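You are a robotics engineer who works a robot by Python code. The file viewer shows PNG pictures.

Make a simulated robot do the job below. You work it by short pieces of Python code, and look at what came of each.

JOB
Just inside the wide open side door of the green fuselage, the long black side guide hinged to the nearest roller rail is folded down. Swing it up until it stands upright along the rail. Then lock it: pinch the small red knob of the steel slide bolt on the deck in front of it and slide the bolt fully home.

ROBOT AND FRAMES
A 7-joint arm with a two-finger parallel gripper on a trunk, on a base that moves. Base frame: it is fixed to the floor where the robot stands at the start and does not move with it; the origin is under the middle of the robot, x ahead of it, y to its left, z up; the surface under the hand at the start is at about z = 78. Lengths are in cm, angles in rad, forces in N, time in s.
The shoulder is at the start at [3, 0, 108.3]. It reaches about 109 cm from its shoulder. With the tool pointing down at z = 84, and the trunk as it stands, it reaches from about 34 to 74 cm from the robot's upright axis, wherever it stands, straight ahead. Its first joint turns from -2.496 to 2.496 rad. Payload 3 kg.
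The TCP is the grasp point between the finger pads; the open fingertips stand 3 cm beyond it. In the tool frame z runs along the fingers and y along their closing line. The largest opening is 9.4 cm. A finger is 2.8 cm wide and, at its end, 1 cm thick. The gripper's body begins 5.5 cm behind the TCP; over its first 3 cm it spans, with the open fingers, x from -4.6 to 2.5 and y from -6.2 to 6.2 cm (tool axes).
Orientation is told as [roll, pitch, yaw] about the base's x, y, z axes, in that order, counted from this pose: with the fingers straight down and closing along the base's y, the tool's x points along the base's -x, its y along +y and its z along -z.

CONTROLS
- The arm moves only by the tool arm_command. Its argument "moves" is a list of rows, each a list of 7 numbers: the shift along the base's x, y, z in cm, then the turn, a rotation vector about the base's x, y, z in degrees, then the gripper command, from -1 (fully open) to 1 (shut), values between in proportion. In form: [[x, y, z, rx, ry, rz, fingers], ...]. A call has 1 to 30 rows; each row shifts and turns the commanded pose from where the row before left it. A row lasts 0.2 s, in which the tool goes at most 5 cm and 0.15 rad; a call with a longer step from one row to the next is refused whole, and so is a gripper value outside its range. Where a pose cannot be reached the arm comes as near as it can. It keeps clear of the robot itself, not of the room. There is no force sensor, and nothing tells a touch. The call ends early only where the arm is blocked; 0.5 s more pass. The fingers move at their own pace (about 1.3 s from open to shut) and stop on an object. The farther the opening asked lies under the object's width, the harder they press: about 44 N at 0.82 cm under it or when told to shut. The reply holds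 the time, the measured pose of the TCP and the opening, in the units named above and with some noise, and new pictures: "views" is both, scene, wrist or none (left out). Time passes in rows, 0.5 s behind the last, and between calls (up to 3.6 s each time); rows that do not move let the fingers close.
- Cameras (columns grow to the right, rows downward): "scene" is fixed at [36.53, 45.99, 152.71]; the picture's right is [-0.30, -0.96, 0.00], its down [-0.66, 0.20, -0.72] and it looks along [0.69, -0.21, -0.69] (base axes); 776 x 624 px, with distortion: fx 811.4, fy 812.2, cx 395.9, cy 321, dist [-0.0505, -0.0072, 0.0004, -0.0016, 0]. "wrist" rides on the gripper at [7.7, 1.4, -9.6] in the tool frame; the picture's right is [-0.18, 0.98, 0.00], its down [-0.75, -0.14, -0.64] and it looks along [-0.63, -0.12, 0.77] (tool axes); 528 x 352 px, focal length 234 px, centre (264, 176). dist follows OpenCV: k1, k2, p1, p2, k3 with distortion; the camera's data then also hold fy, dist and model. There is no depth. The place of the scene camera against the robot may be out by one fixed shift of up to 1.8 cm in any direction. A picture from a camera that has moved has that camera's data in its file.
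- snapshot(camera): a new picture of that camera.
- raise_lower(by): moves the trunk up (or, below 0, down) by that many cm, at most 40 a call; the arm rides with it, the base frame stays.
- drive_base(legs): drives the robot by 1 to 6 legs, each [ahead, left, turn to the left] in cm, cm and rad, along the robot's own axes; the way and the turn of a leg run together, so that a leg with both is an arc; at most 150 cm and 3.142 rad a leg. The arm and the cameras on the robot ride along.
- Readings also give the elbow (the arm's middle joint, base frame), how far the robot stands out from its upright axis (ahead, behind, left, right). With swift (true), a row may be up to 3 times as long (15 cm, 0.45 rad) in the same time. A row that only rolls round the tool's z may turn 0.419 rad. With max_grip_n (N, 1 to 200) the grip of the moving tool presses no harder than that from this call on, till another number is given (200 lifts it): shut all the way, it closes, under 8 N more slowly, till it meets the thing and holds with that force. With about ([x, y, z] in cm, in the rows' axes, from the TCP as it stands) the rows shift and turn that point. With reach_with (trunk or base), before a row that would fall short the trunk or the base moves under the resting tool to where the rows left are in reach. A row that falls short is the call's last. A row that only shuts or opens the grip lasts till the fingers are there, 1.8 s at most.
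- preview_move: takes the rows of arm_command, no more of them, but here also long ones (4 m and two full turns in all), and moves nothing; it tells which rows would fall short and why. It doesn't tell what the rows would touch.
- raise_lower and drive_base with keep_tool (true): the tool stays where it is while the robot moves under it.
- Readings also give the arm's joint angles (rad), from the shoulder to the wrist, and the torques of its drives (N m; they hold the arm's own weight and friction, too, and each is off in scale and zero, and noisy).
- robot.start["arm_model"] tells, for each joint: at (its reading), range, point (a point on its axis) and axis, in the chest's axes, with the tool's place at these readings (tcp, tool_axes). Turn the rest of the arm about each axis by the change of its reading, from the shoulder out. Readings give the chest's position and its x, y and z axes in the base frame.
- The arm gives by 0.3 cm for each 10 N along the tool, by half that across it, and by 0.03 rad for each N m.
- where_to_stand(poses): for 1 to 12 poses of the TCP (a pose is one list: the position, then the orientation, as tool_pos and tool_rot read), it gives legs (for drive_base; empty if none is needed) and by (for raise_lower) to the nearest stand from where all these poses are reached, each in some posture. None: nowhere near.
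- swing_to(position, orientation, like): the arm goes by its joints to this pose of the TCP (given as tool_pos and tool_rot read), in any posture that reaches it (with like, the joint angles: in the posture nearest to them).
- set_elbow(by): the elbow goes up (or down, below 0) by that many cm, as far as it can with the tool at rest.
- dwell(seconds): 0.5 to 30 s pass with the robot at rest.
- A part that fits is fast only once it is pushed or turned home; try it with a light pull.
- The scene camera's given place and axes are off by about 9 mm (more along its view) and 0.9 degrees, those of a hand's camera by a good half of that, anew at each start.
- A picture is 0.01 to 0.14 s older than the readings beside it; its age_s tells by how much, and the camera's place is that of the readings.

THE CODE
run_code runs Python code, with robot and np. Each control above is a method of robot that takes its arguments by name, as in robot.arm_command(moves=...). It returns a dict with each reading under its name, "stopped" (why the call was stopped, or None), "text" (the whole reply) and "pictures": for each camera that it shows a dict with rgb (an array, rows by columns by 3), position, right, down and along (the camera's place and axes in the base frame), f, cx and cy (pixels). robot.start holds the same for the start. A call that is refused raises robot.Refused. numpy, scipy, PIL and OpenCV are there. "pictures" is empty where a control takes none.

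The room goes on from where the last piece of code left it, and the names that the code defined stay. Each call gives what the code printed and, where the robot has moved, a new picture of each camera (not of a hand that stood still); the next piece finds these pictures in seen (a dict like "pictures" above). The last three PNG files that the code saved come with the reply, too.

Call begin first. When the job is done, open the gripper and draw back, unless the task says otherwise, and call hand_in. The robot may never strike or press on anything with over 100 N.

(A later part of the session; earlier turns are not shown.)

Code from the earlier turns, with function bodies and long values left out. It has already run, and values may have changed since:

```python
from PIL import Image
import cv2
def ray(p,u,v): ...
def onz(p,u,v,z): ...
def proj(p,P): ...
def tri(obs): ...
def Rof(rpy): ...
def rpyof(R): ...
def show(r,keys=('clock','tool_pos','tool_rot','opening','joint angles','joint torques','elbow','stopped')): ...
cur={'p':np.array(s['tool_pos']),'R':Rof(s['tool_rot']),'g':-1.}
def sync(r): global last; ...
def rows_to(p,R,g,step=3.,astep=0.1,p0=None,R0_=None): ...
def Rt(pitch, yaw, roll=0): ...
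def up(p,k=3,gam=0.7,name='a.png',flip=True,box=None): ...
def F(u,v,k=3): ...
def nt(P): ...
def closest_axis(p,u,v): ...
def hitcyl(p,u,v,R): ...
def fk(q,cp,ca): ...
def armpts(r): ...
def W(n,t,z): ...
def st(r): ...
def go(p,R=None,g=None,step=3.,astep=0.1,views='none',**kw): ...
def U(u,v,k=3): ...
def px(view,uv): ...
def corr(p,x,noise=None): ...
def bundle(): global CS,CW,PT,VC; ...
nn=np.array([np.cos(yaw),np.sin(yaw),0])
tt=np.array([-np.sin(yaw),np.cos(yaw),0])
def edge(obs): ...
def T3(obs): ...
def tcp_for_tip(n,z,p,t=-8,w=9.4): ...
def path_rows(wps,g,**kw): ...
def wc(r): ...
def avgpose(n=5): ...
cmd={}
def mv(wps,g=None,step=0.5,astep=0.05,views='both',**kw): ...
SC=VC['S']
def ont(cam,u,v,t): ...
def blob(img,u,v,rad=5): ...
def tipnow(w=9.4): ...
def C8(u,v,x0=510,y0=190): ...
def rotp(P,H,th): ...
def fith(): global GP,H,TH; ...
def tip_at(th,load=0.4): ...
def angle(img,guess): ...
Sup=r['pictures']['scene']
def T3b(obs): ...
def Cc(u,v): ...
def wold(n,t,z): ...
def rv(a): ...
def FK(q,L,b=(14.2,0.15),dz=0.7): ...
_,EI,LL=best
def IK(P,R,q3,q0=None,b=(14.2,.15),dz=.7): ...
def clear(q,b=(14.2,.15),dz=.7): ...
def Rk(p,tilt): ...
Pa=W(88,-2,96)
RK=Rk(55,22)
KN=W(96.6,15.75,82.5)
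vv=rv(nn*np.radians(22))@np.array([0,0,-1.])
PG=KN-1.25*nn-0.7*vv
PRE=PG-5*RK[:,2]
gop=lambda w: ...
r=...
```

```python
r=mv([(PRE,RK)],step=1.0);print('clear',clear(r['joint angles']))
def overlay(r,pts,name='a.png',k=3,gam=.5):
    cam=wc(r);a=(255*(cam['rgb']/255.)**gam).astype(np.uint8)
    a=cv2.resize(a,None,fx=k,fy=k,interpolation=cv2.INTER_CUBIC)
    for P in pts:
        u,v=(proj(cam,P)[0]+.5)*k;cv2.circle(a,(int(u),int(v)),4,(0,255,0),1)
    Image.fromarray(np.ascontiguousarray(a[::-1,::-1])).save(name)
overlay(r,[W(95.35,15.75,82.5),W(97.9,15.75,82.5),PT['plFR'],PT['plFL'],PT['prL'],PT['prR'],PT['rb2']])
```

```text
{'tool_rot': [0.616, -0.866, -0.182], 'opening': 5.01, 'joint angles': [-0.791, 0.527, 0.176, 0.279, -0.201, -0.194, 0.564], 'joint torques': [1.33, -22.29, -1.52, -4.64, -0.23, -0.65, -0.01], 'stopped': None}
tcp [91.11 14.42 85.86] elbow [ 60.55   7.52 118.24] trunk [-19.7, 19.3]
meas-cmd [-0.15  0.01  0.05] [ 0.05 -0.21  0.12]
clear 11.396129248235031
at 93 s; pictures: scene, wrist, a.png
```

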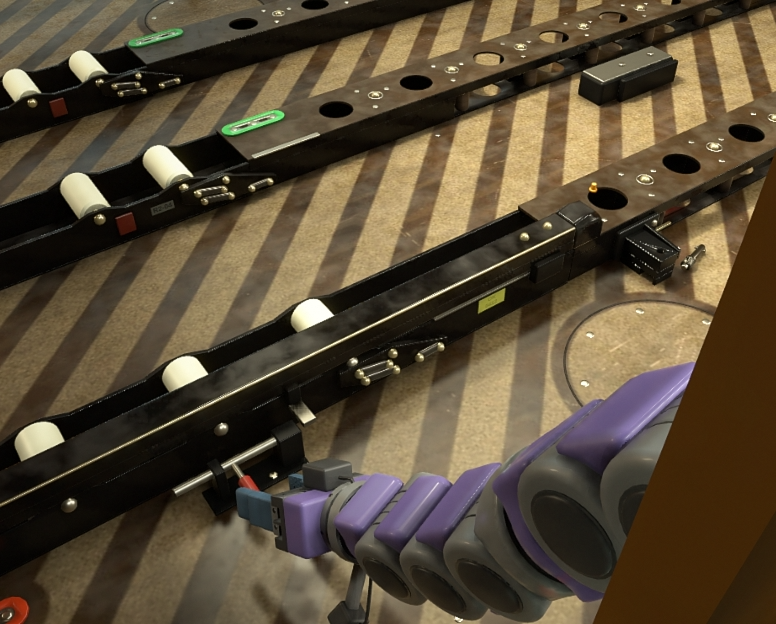

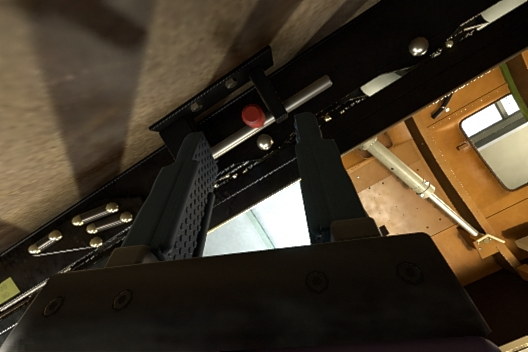

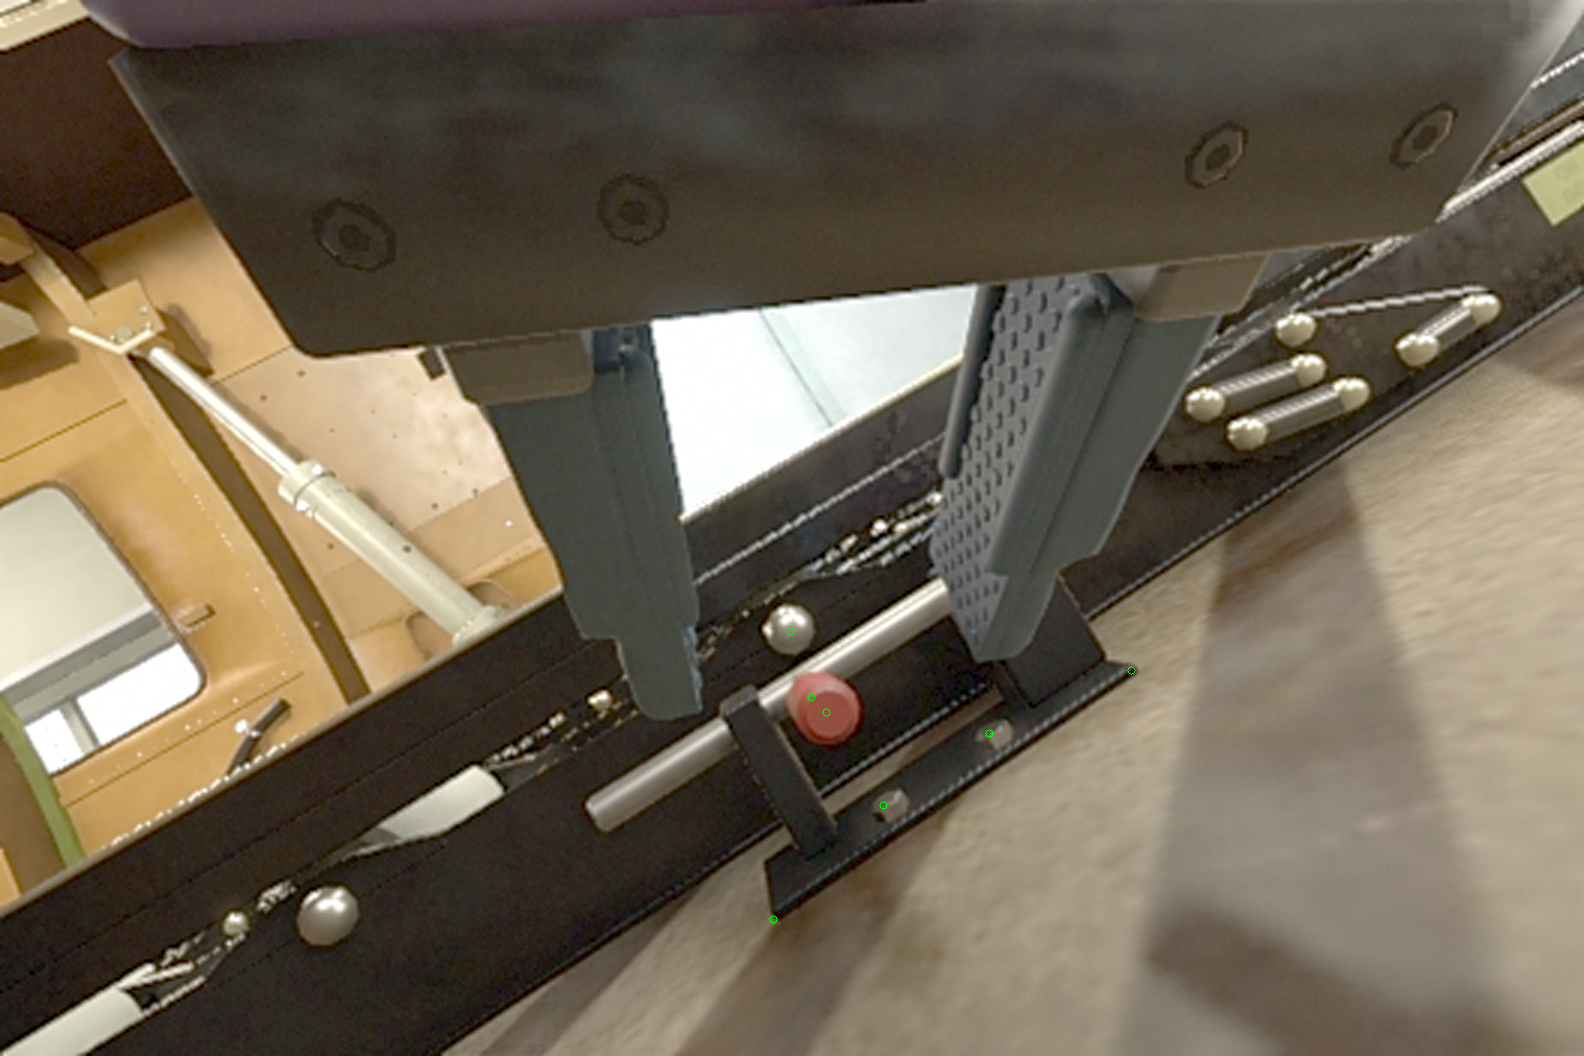

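```python
r=mv([(PG-0.05*tt,RK)],g=gop(4),step=0.6);print('clear',clear(r['joint angles']))
overlay(r,[W(95.35,15.75,82.5),W(97.9,15.75,82.5)])
up(r['pictures']['scene'],k=8,gam=.55,flip=False,box=(160,400,350,550),name='c.png')
print(cur['R'].T@(KN-cur['p']))
```

```text
{'tool_rot': [0.617, -0.864, -0.18], 'opening': 4.03, 'joint angles': [-0.724, 0.592, 0.11, 0.18, -0.201, -0.124, 0.653], 'joint torques': [0.03, -22.69, -1.52, -4.45, -0.06, -0.99, -0.1], 'stopped': None}
tcp [95.39 15.52 83.13] elbow [ 61.48   7.72 113.05] trunk [-19.7, 19.3]
meas-cmd [ 0.04  0.09 -0.02] [ 0.11 -0.1   0.28]
clear 11.29147122869363
[-0.15 -0.03  1.38]
at 96 s; pictures: scene, wrist, a.png, c.png
```

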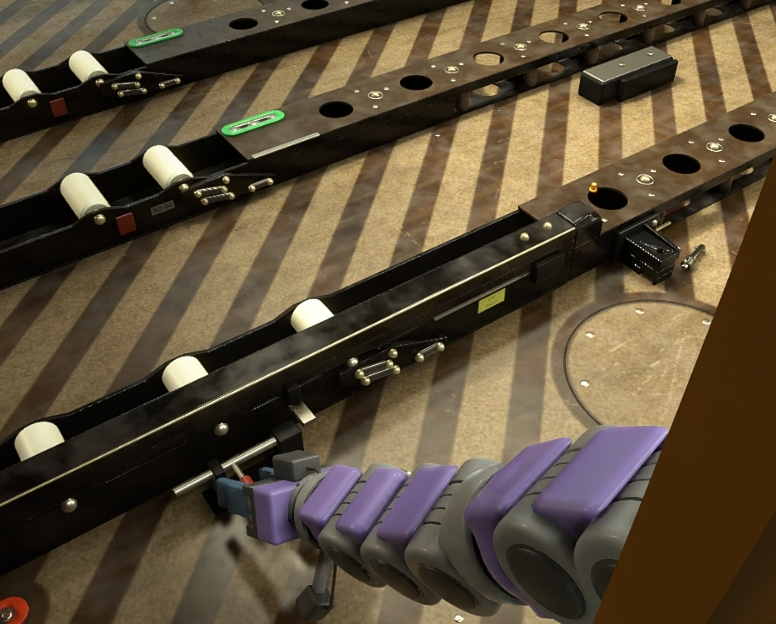

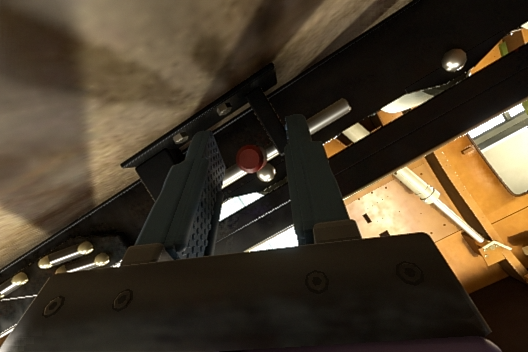

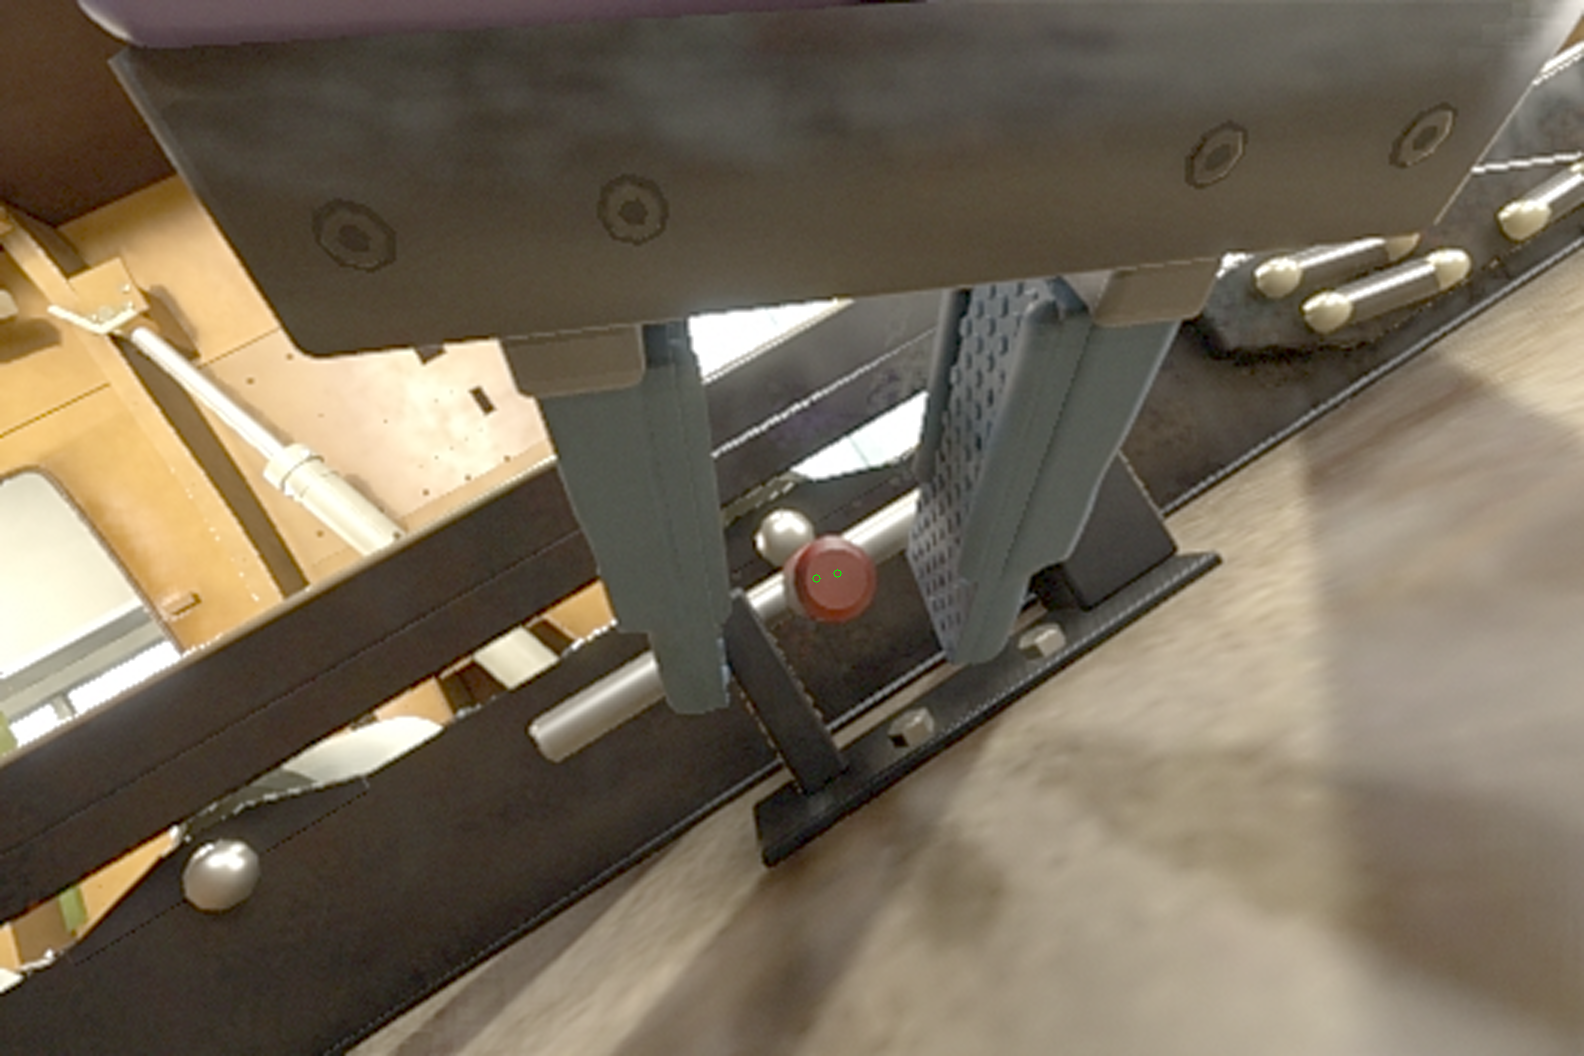

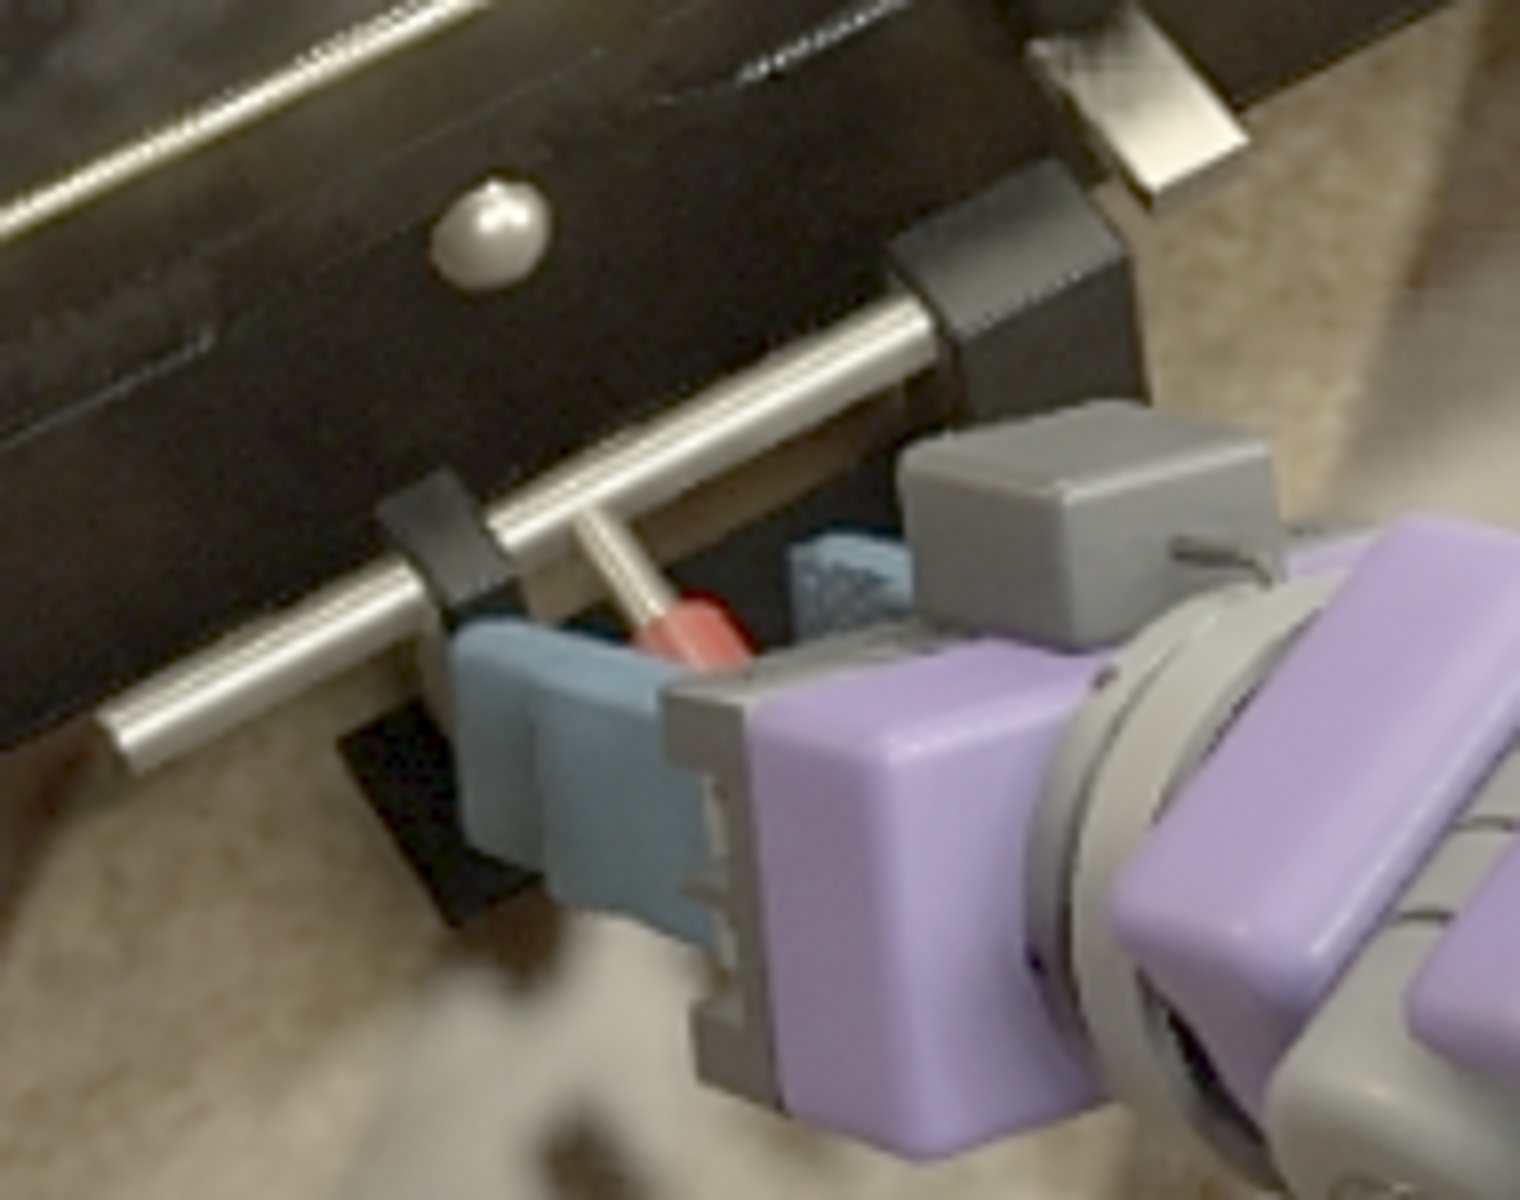

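```python
_,_,tq0=avgpose(4);print(tq0)
def force(r):
    q=np.array(r['joint angles']);J=[]
    def pt(q):
        P,Rm=FK(q,LL);return P[-1]+1.4*Rm[:,2]
    for i in range(7):
        d=np.zeros(7);d[i]=1e-4;J.append(nt(pt(q+d)-pt(q))/1e-4/100)
    w=1/np.array([.7,1,.8,.9,.15,.2,.1])
    return np.linalg.lstsq(np.array(J)*w[:,None],(np.array(r['joint torques'])-tq0)*w,rcond=None)[0]
def boltend(img):
    ts=np.arange(25,14,-0.02);uv=proj(SC,np.array([W(100.3,t,82.6) for t in ts]))
    from scipy.ndimage import map_coordinates
    v=map_coordinates(img.astype(float).mean(2),[uv[:,1],uv[:,0]],order=1)
    i=np.argmax(v>90);return round(ts[i],2)
print(boltend(Sup['rgb']))
cur['g']=1
r=robot.arm_command(moves=[[0,0,0,0,0,0,1]],max_grip_n=30)
r=robot.arm_command(moves=[[0,0,0,0,0,0,1]]*2,views='both');sync(r);show(r);print(force(r),boltend(r['pictures']['scene']['rgb']))
if 1.0<r['opening']<1.9:
  for i in range(3):
    r=mv([cmd['p']-0.7*tt],g=1,step=0.25);f=force(r);print('F',f,'end',boltend(r['pictures']['scene']['rgb']))
    if np.linalg.norm(f)>25: break
up(r['pictures']['scene'],k=8,gam=.55,flip=False,box=(160,390,350,540),name='c.png')
up(r['pictures']['wrist'],gam=.5)
```

```text
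[  1.22 -22.14  -1.17  -5.71  -0.12  -0.7   -0.1 ]
22.4
{'clock': 100.7, 'tool_pos': [86.28, 43.73, 83.18], 'tool_rot': [0.62, -0.862, -0.187], 'opening': 1.34, 'joint angles': [-0.73, 0.59, 0.113, 0.183, -0.195, -0.127, 0.651], 'joint torques': [0.56, -18.42, -4.32, -14.15, -0.12, 0.38, -0.01], 'elbow': [56.19, 26.4, 113.35], 'stopped': None}
[ 19.97   5.57 -14.4 ] 22.34
{'tool_rot': [0.613, -0.857, -0.182], 'opening': 1.34, 'joint angles': [-0.703, 0.592, 0.103, 0.18, -0.209, -0.122, 0.66], 'joint torques': [1.46, -36.41, 2.1, 5.07, 0.0, -6.54, -0.29], 'stopped': None}
tcp [95.41 15.14 83.12] elbow [ 61.92   7.66 113.7 ] trunk [-20.5, 18.5]
meas-cmd [ 0.06  0.4  -0.03] [ 0.03  0.32 -0.01]
F [-35.65  -7.54  29.81] end 21.8
at 102 s; pictures: scene, wrist, c.png, a.png
```

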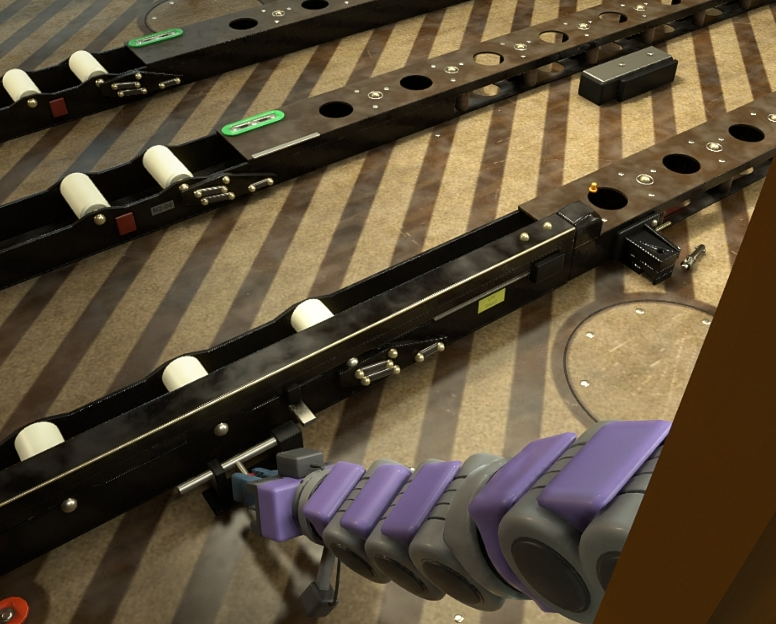

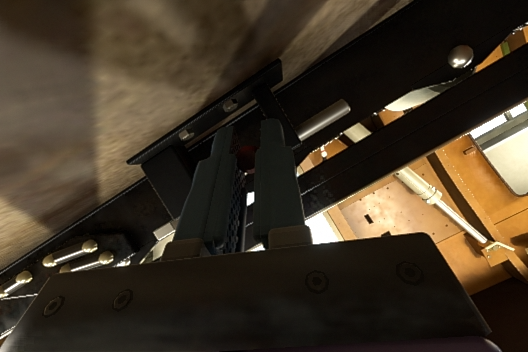

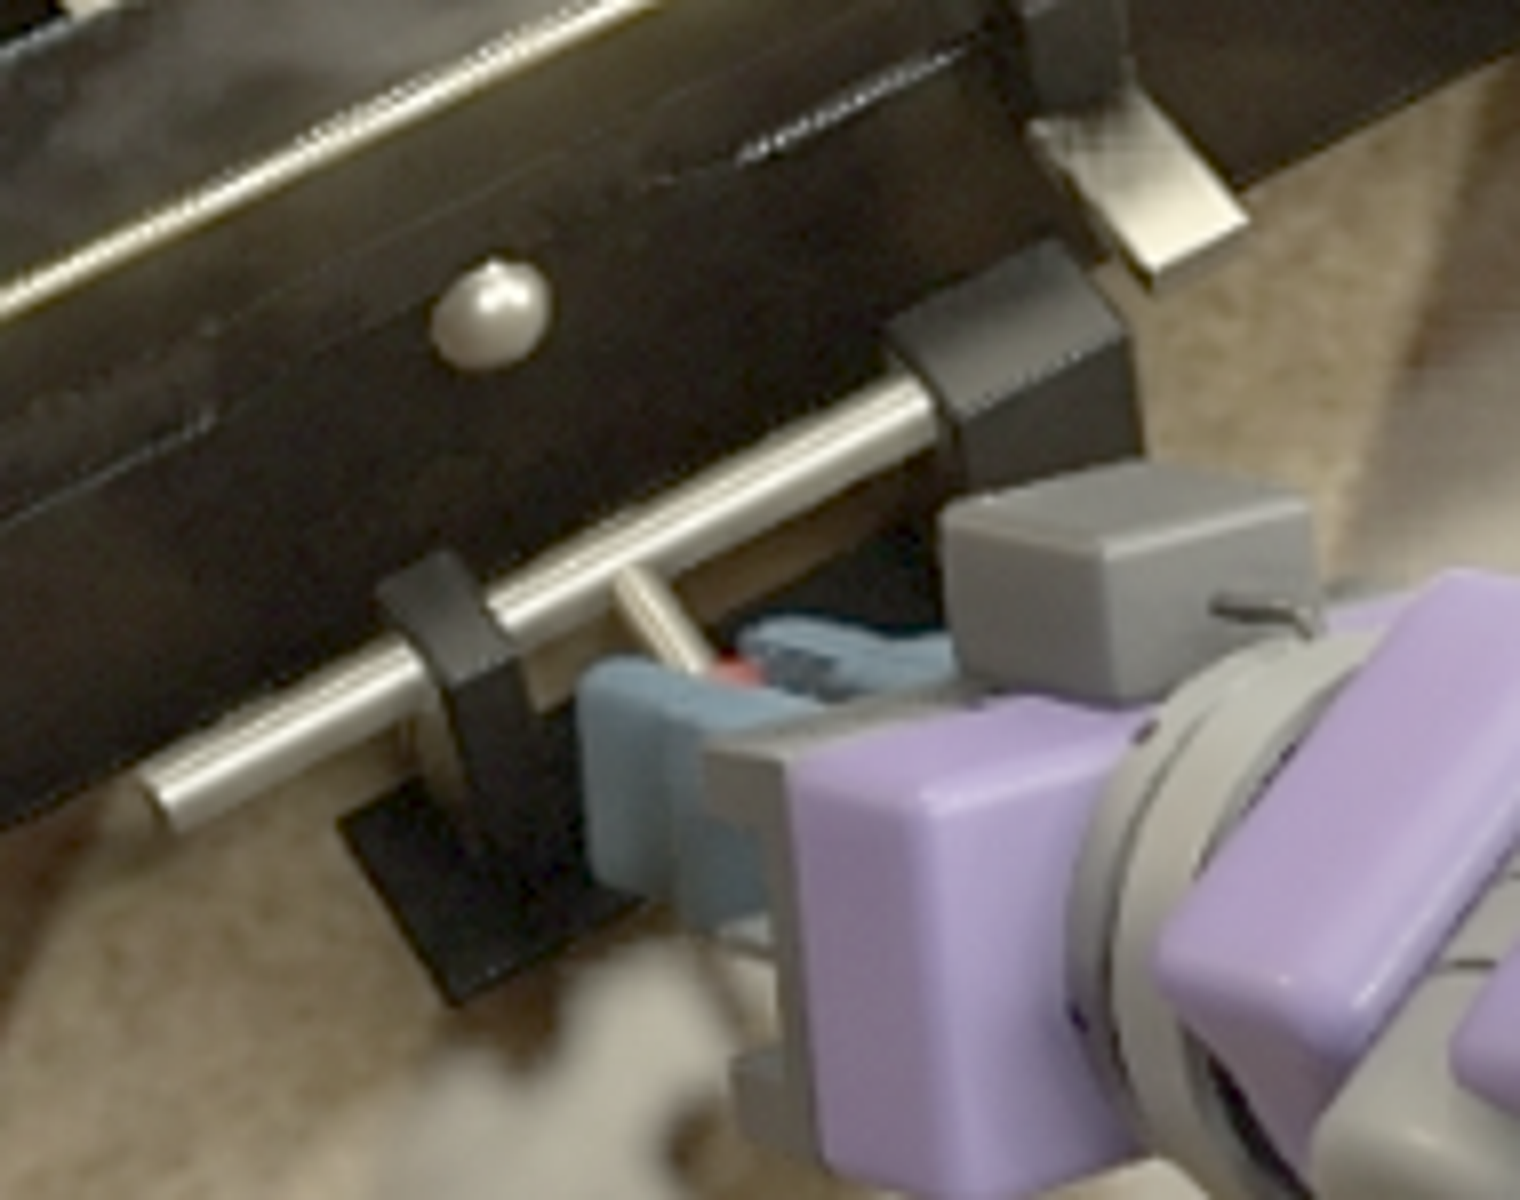

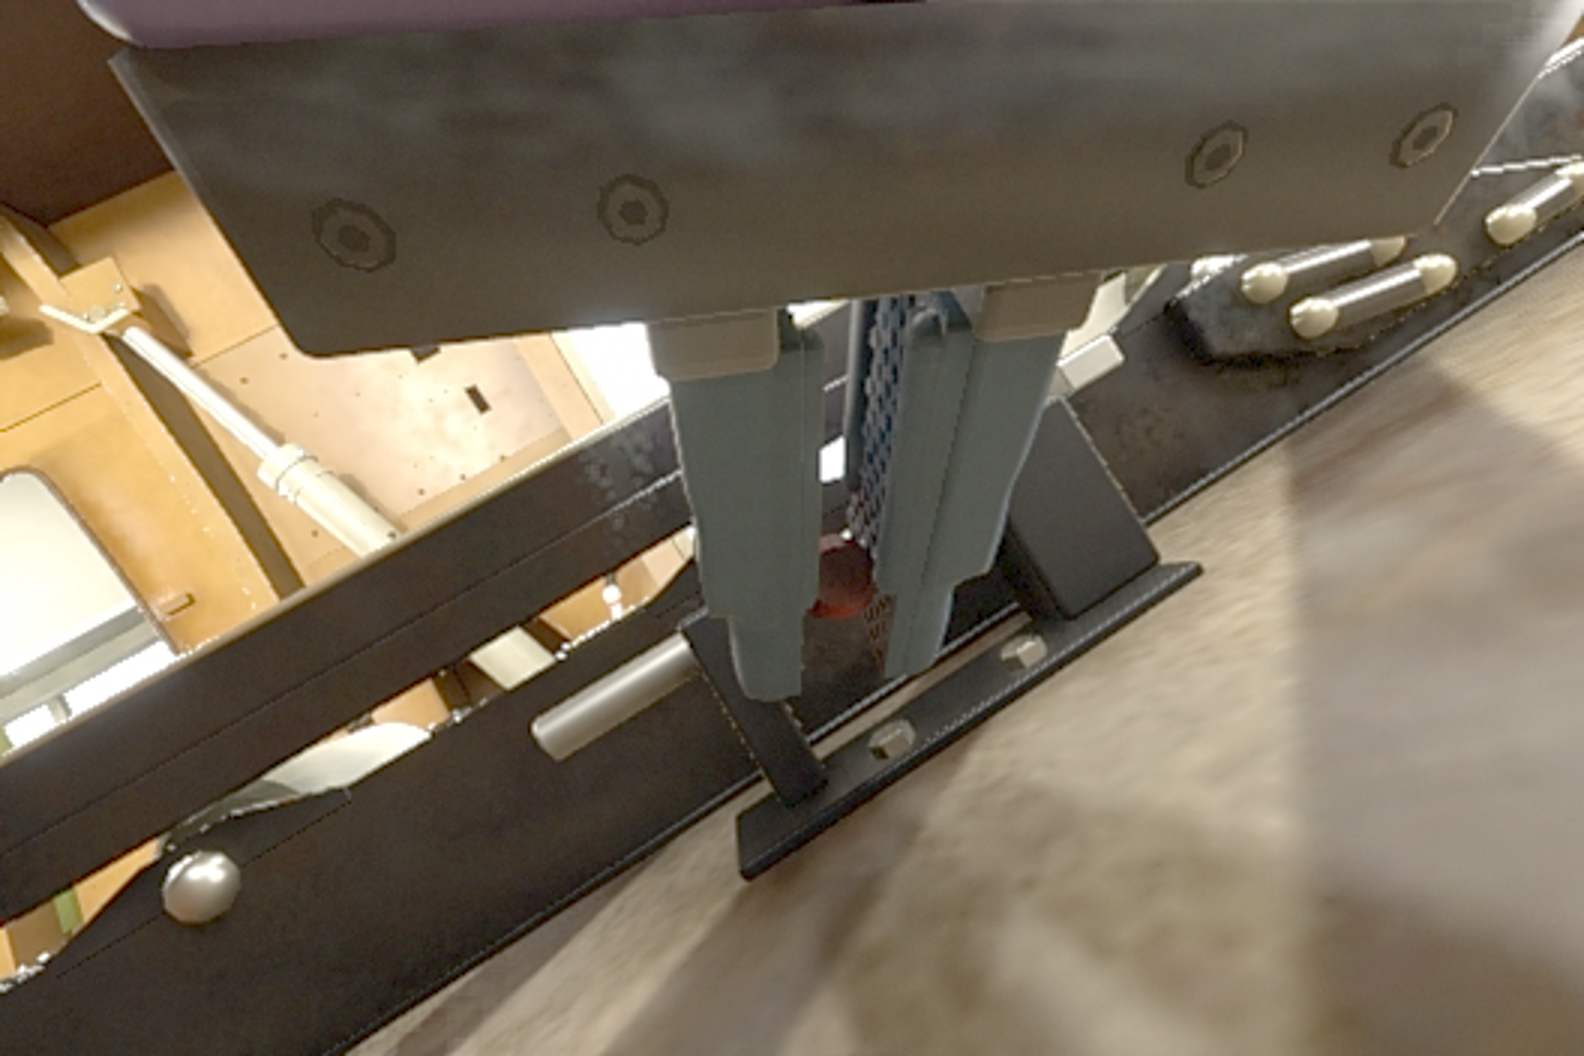

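```python
for i in range(4):
    r=robot.dwell(seconds=0.5);print(nt(np.array(r['tool_pos'])-cmd['p']),r['joint angles'],r['joint torques'],force(r),r['trunk travel left (down, up)'],r['chest position'])
```

```text
[ 0.05  0.36 -0.01] [-0.703, 0.59, 0.103, 0.182, -0.211, -0.124, 0.66] [1.35, -14.15, -2.21, -18.48, -0.24, 4.3, -0.1] [ 30.19   5.21 -23.94] [-20.5, 18.5] [14.34, 0.51, 119.59]
[ 0.08  0.06 -0.05] [-0.703, 0.59, 0.103, 0.182, -0.211, -0.124, 0.66] [1.48, -13.75, -2.94, -20.34, -0.21, 4.19, -0.18] [ 34.2    6.3  -26.52] [-20.5, 18.5] [14.37, 0.5, 119.59]
[ 0.07  0.05 -0.04] [-0.703, 0.59, 0.103, 0.182, -0.211, -0.124, 0.66] [1.16, -13.62, -3.29, -20.15, -0.28, 4.59, -0.14] [ 33.69   6.39 -26.6 ] [-20.5, 18.5] [14.36, 0.5, 119.59]
[ 0.07  0.04 -0.04] [-0.703, 0.59, 0.103, 0.183, -0.211, -0.126, 0.658] [1.8, -14.29, -3.16, -21.39, -0.36, 4.44, -0.18] [ 35.71   6.66 -27.59] [-20.5, 18.5] [14.41, 0.35, 119.78]
at 104 s; pictures: scene, wrist
```

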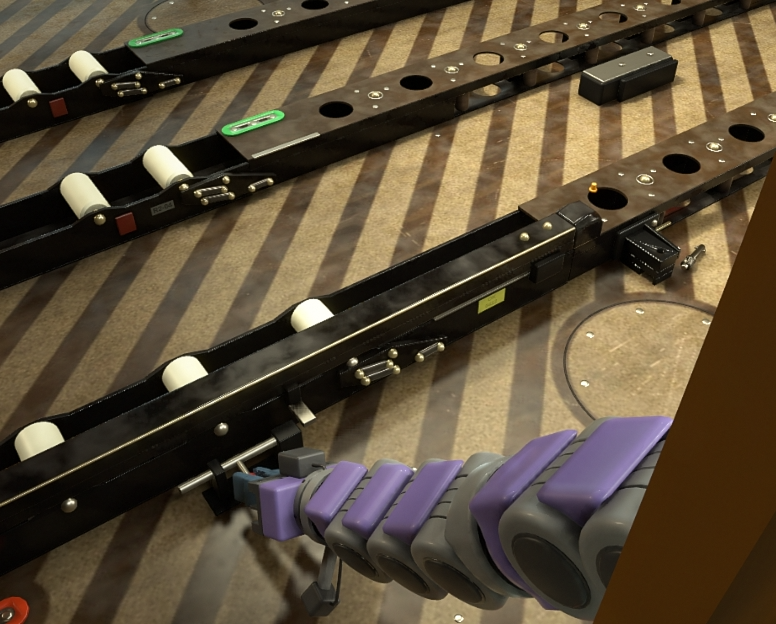

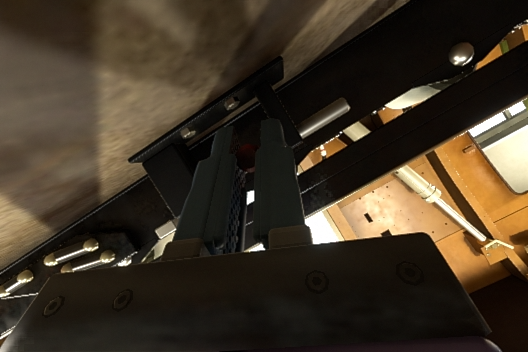

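```python
r=robot.arm_command(moves=[[0,0,0,0,0,0,1]]*3,max_grip_n=14);print(r['opening'],r['joint torques'],force(r))
def mvq(P,g=1,step=.25,**kw):
    rows=rows_to(P,cmd['R'],g,step,p0=cmd['p'],R0_=cmd['R']);cmd['p']=np.array(P)
    r=robot.arm_command(moves=rows,views='both',**kw);sync(r)
    print('cmd t',nt(P)[1].round(2),'tcp',nt(cur['p']),'open',r['opening'],'tq',r['joint torques'],'F',force(r),'end',boltend(r['pictures']['scene']['rgb']),r['stopped'])
    return r
for i in range(3):
    r=mvq(cmd['p']-0.75*tt)
    if abs(r['joint torques'][0]-tq0[0])>7 or r['stopped']: break
up(r['pictures']['scene'],k=8,gam=.55,flip=False,box=(160,390,350,540),name='c.png')
up(r['pictures']['wrist'],gam=.5)
```

```text
1.4 [1.71, -24.89, -0.61, -3.27, -0.2, -1.21, -0.13] [-8.11 -1.95  6.07]
cmd t 13.99 tcp [95.39 14.18 83.2 ] open 1.4 tq [2.85, -27.46, 0.41, -5.29, -0.02, -3.43, -0.11] F [-7.3  -2.17  7.96] end 21.06 None
cmd t 13.24 tcp [95.68 13.35 83.22] open 1.39 tq [3.83, -34.47, 2.85, -9.11, 0.27, -4.55, -0.2] F [-10.11  -4.44  12.51] end 20.34 None
cmd t 12.49 tcp [95.45 12.57 83.34] open 1.38 tq [2.58, -18.06, 1.51, -7.68, 0.38, 0.79, -0.11] F [ 8.87 -0.69 -6.8 ] end 19.58 None
at 108 s; pictures: scene, wrist, c.png, a.png
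```

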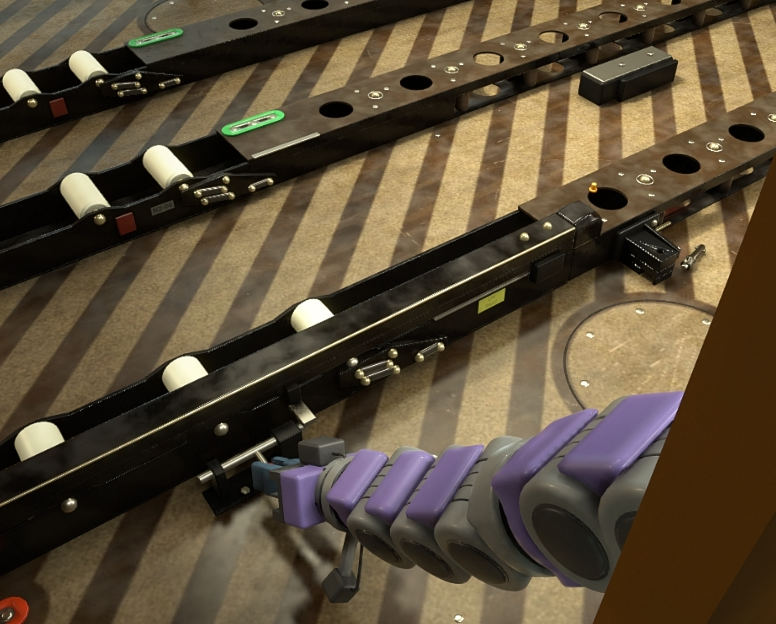

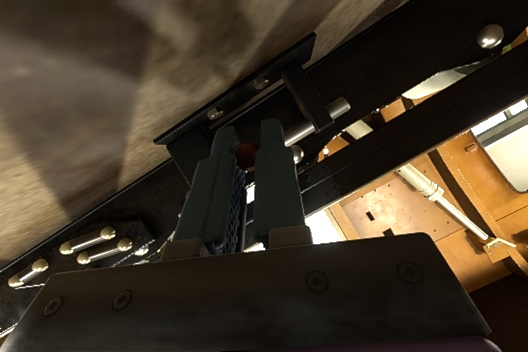

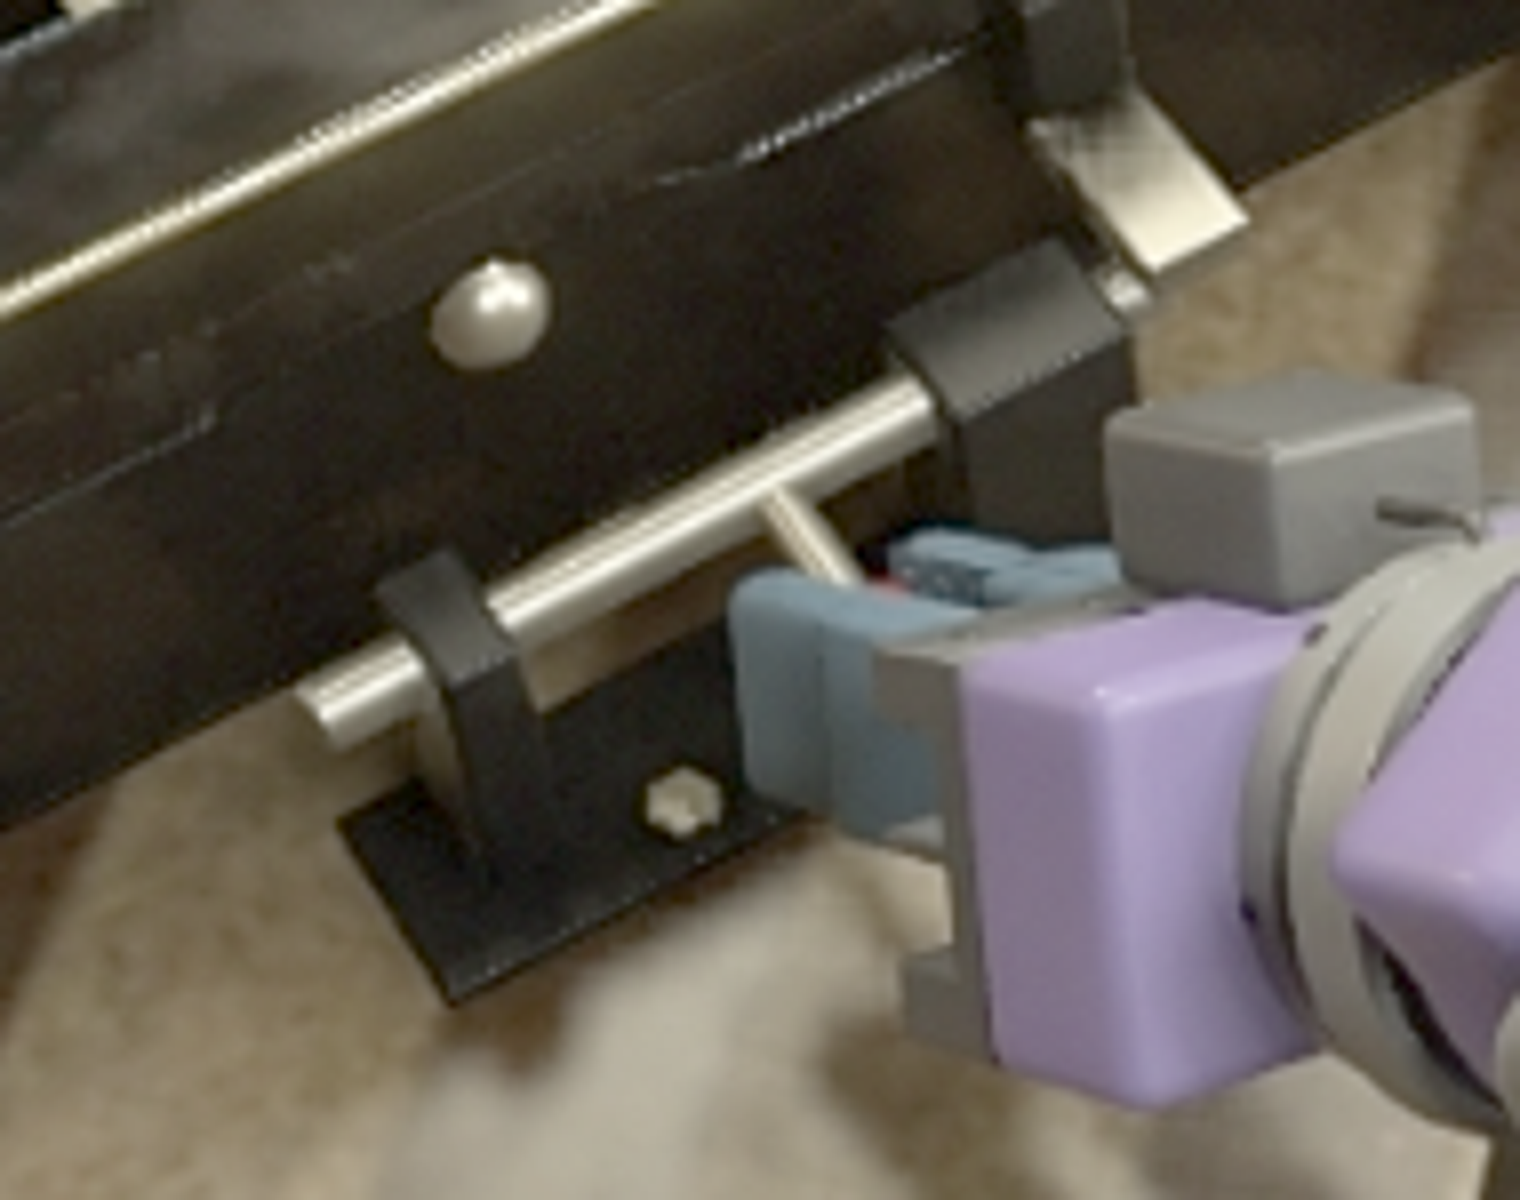

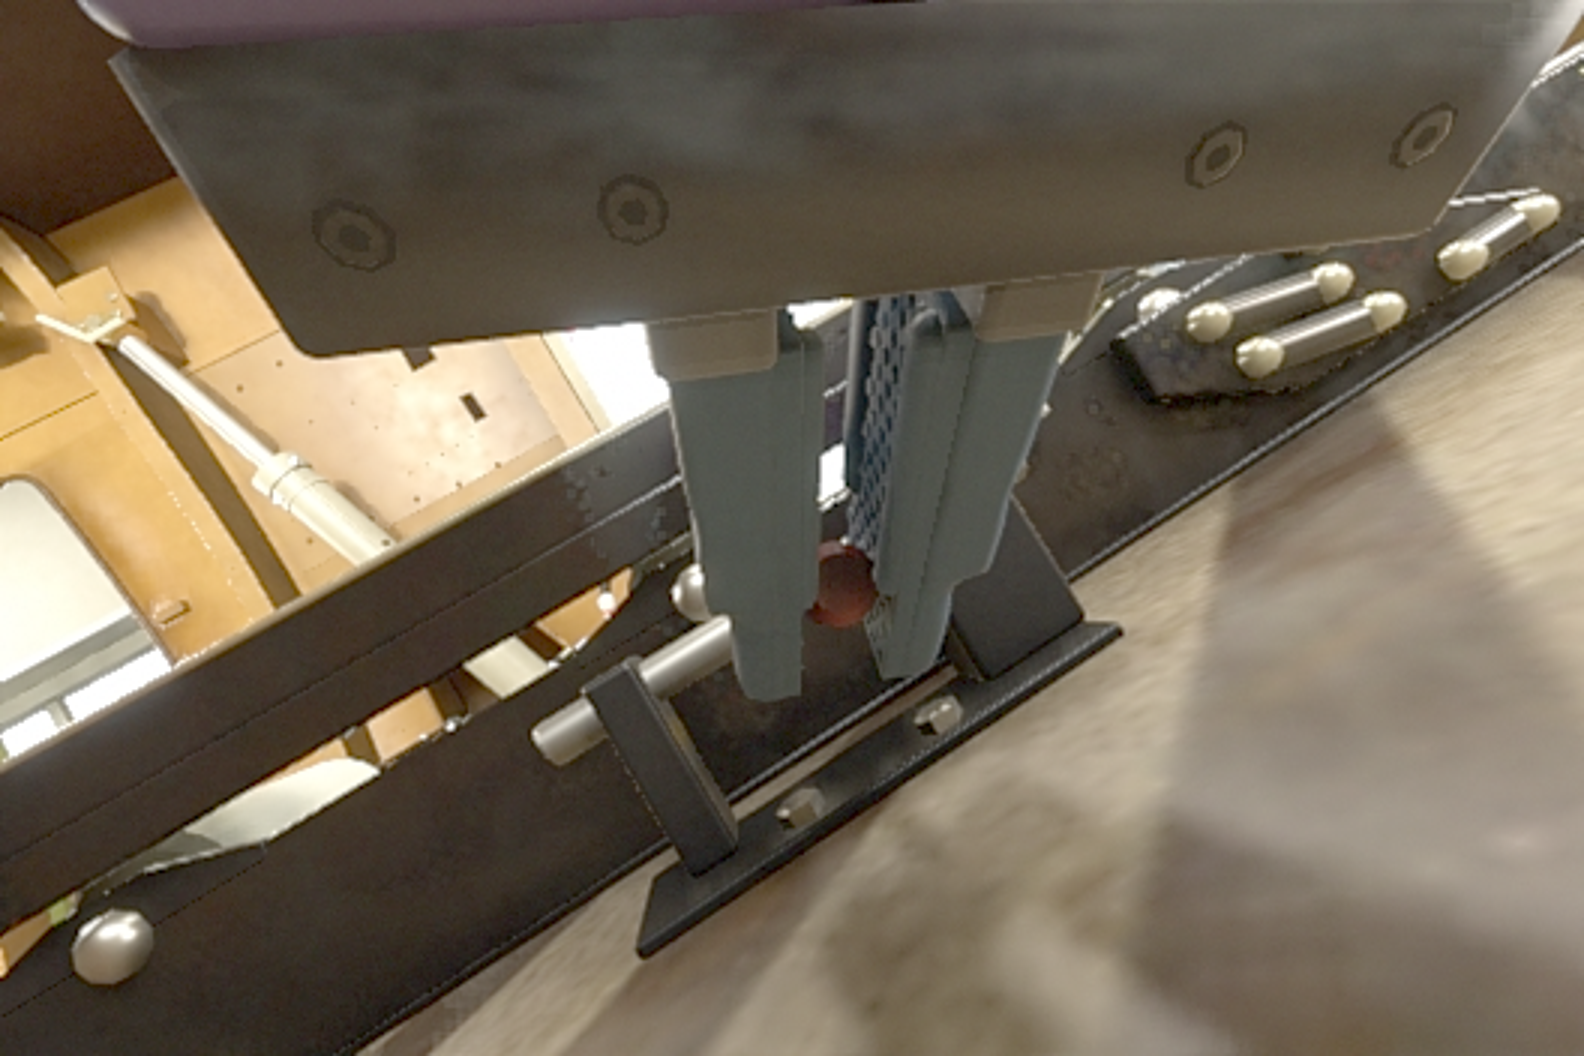

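```python
from scipy.ndimage import map_coordinates
def stem(img):
    ts=np.arange(17,9,-0.02);uv=proj(SC,np.array([W(99.2,t,82.75) for t in ts]))
    v=map_coordinates(img.astype(float).mean(2),[uv[:,1],uv[:,0]],order=1)
    tc=nt(cur['p'])[1]+.3
    w=np.clip(v-90,0,None)*(abs(ts-tc)<1.0);return round((w*ts).sum()/max(w.sum(),1e-6),2)
print(stem(r['pictures']['scene']['rgb']))
for i in range(7):
    r=mvq(cmd['p']-0.3*tt,step=.16);print('stem',stem(r['pictures']['scene']['rgb']))
    if abs(r['joint torques'][0]-tq0[0])>5.5 or r['stopped'] or r['opening']>1.55: break
up(r['pictures']['scene'],k=8,gam=.55,flip=False,box=(160,390,350,540),name='c.png')
up(r['pictures']['wrist'],gam=.5)
```

```text
13.0
cmd t 12.19 tcp [95.41 12.45 83.25] open 1.38 tq [2.33, -30.3, 1.78, -12.87, 0.24, -2.49, -0.2] F [ 1.62 -1.79  2.7 ] end 19.28 None
stem 12.71
cmd t 11.89 tcp [95.52 12.01 83.25] open 1.38 tq [2.23, -25.14, 1.43, -2.96, 0.04, -2.05, -0.26] F [-8.77 -2.77  7.48] end 19.0 None
stem 12.42
cmd t 11.59 tcp [95.63 11.77 83.15] open 1.38 tq [3.58, -16.3, 0.94, -0.99, 0.1, 0.4, -0.13] F [-0.37 -1.73 -1.29] end 18.74 None
stem 12.18
cmd t 11.29 tcp [95.46 11.53 83.27] open 1.37 tq [0.71, -26.69, -1.01, -1.89, 0.0, -2.56, -0.17] F [-12.64  -1.81  10.11] end 18.42 None
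stem 11.85
cmd t 10.99 tcp [95.45 11.51 83.27] open 1.36 tq [6.7, -11.81, 5.93, 2.79, 0.26, 2.75, -0.16] F [-1.69 -5.65 -2.12] end 18.4 None
stem 11.83
cmd t 10.69 tcp [95.43 11.5  83.28] open 1.38 tq [10.44, -8.38, 13.27, 0.82, 1.04, 6.07, -0.23] F [  6.07 -10.4   -8.48] end 18.4 None
stem 11.83
at 112 s; pictures: scene, wrist, c.png, a.png
```

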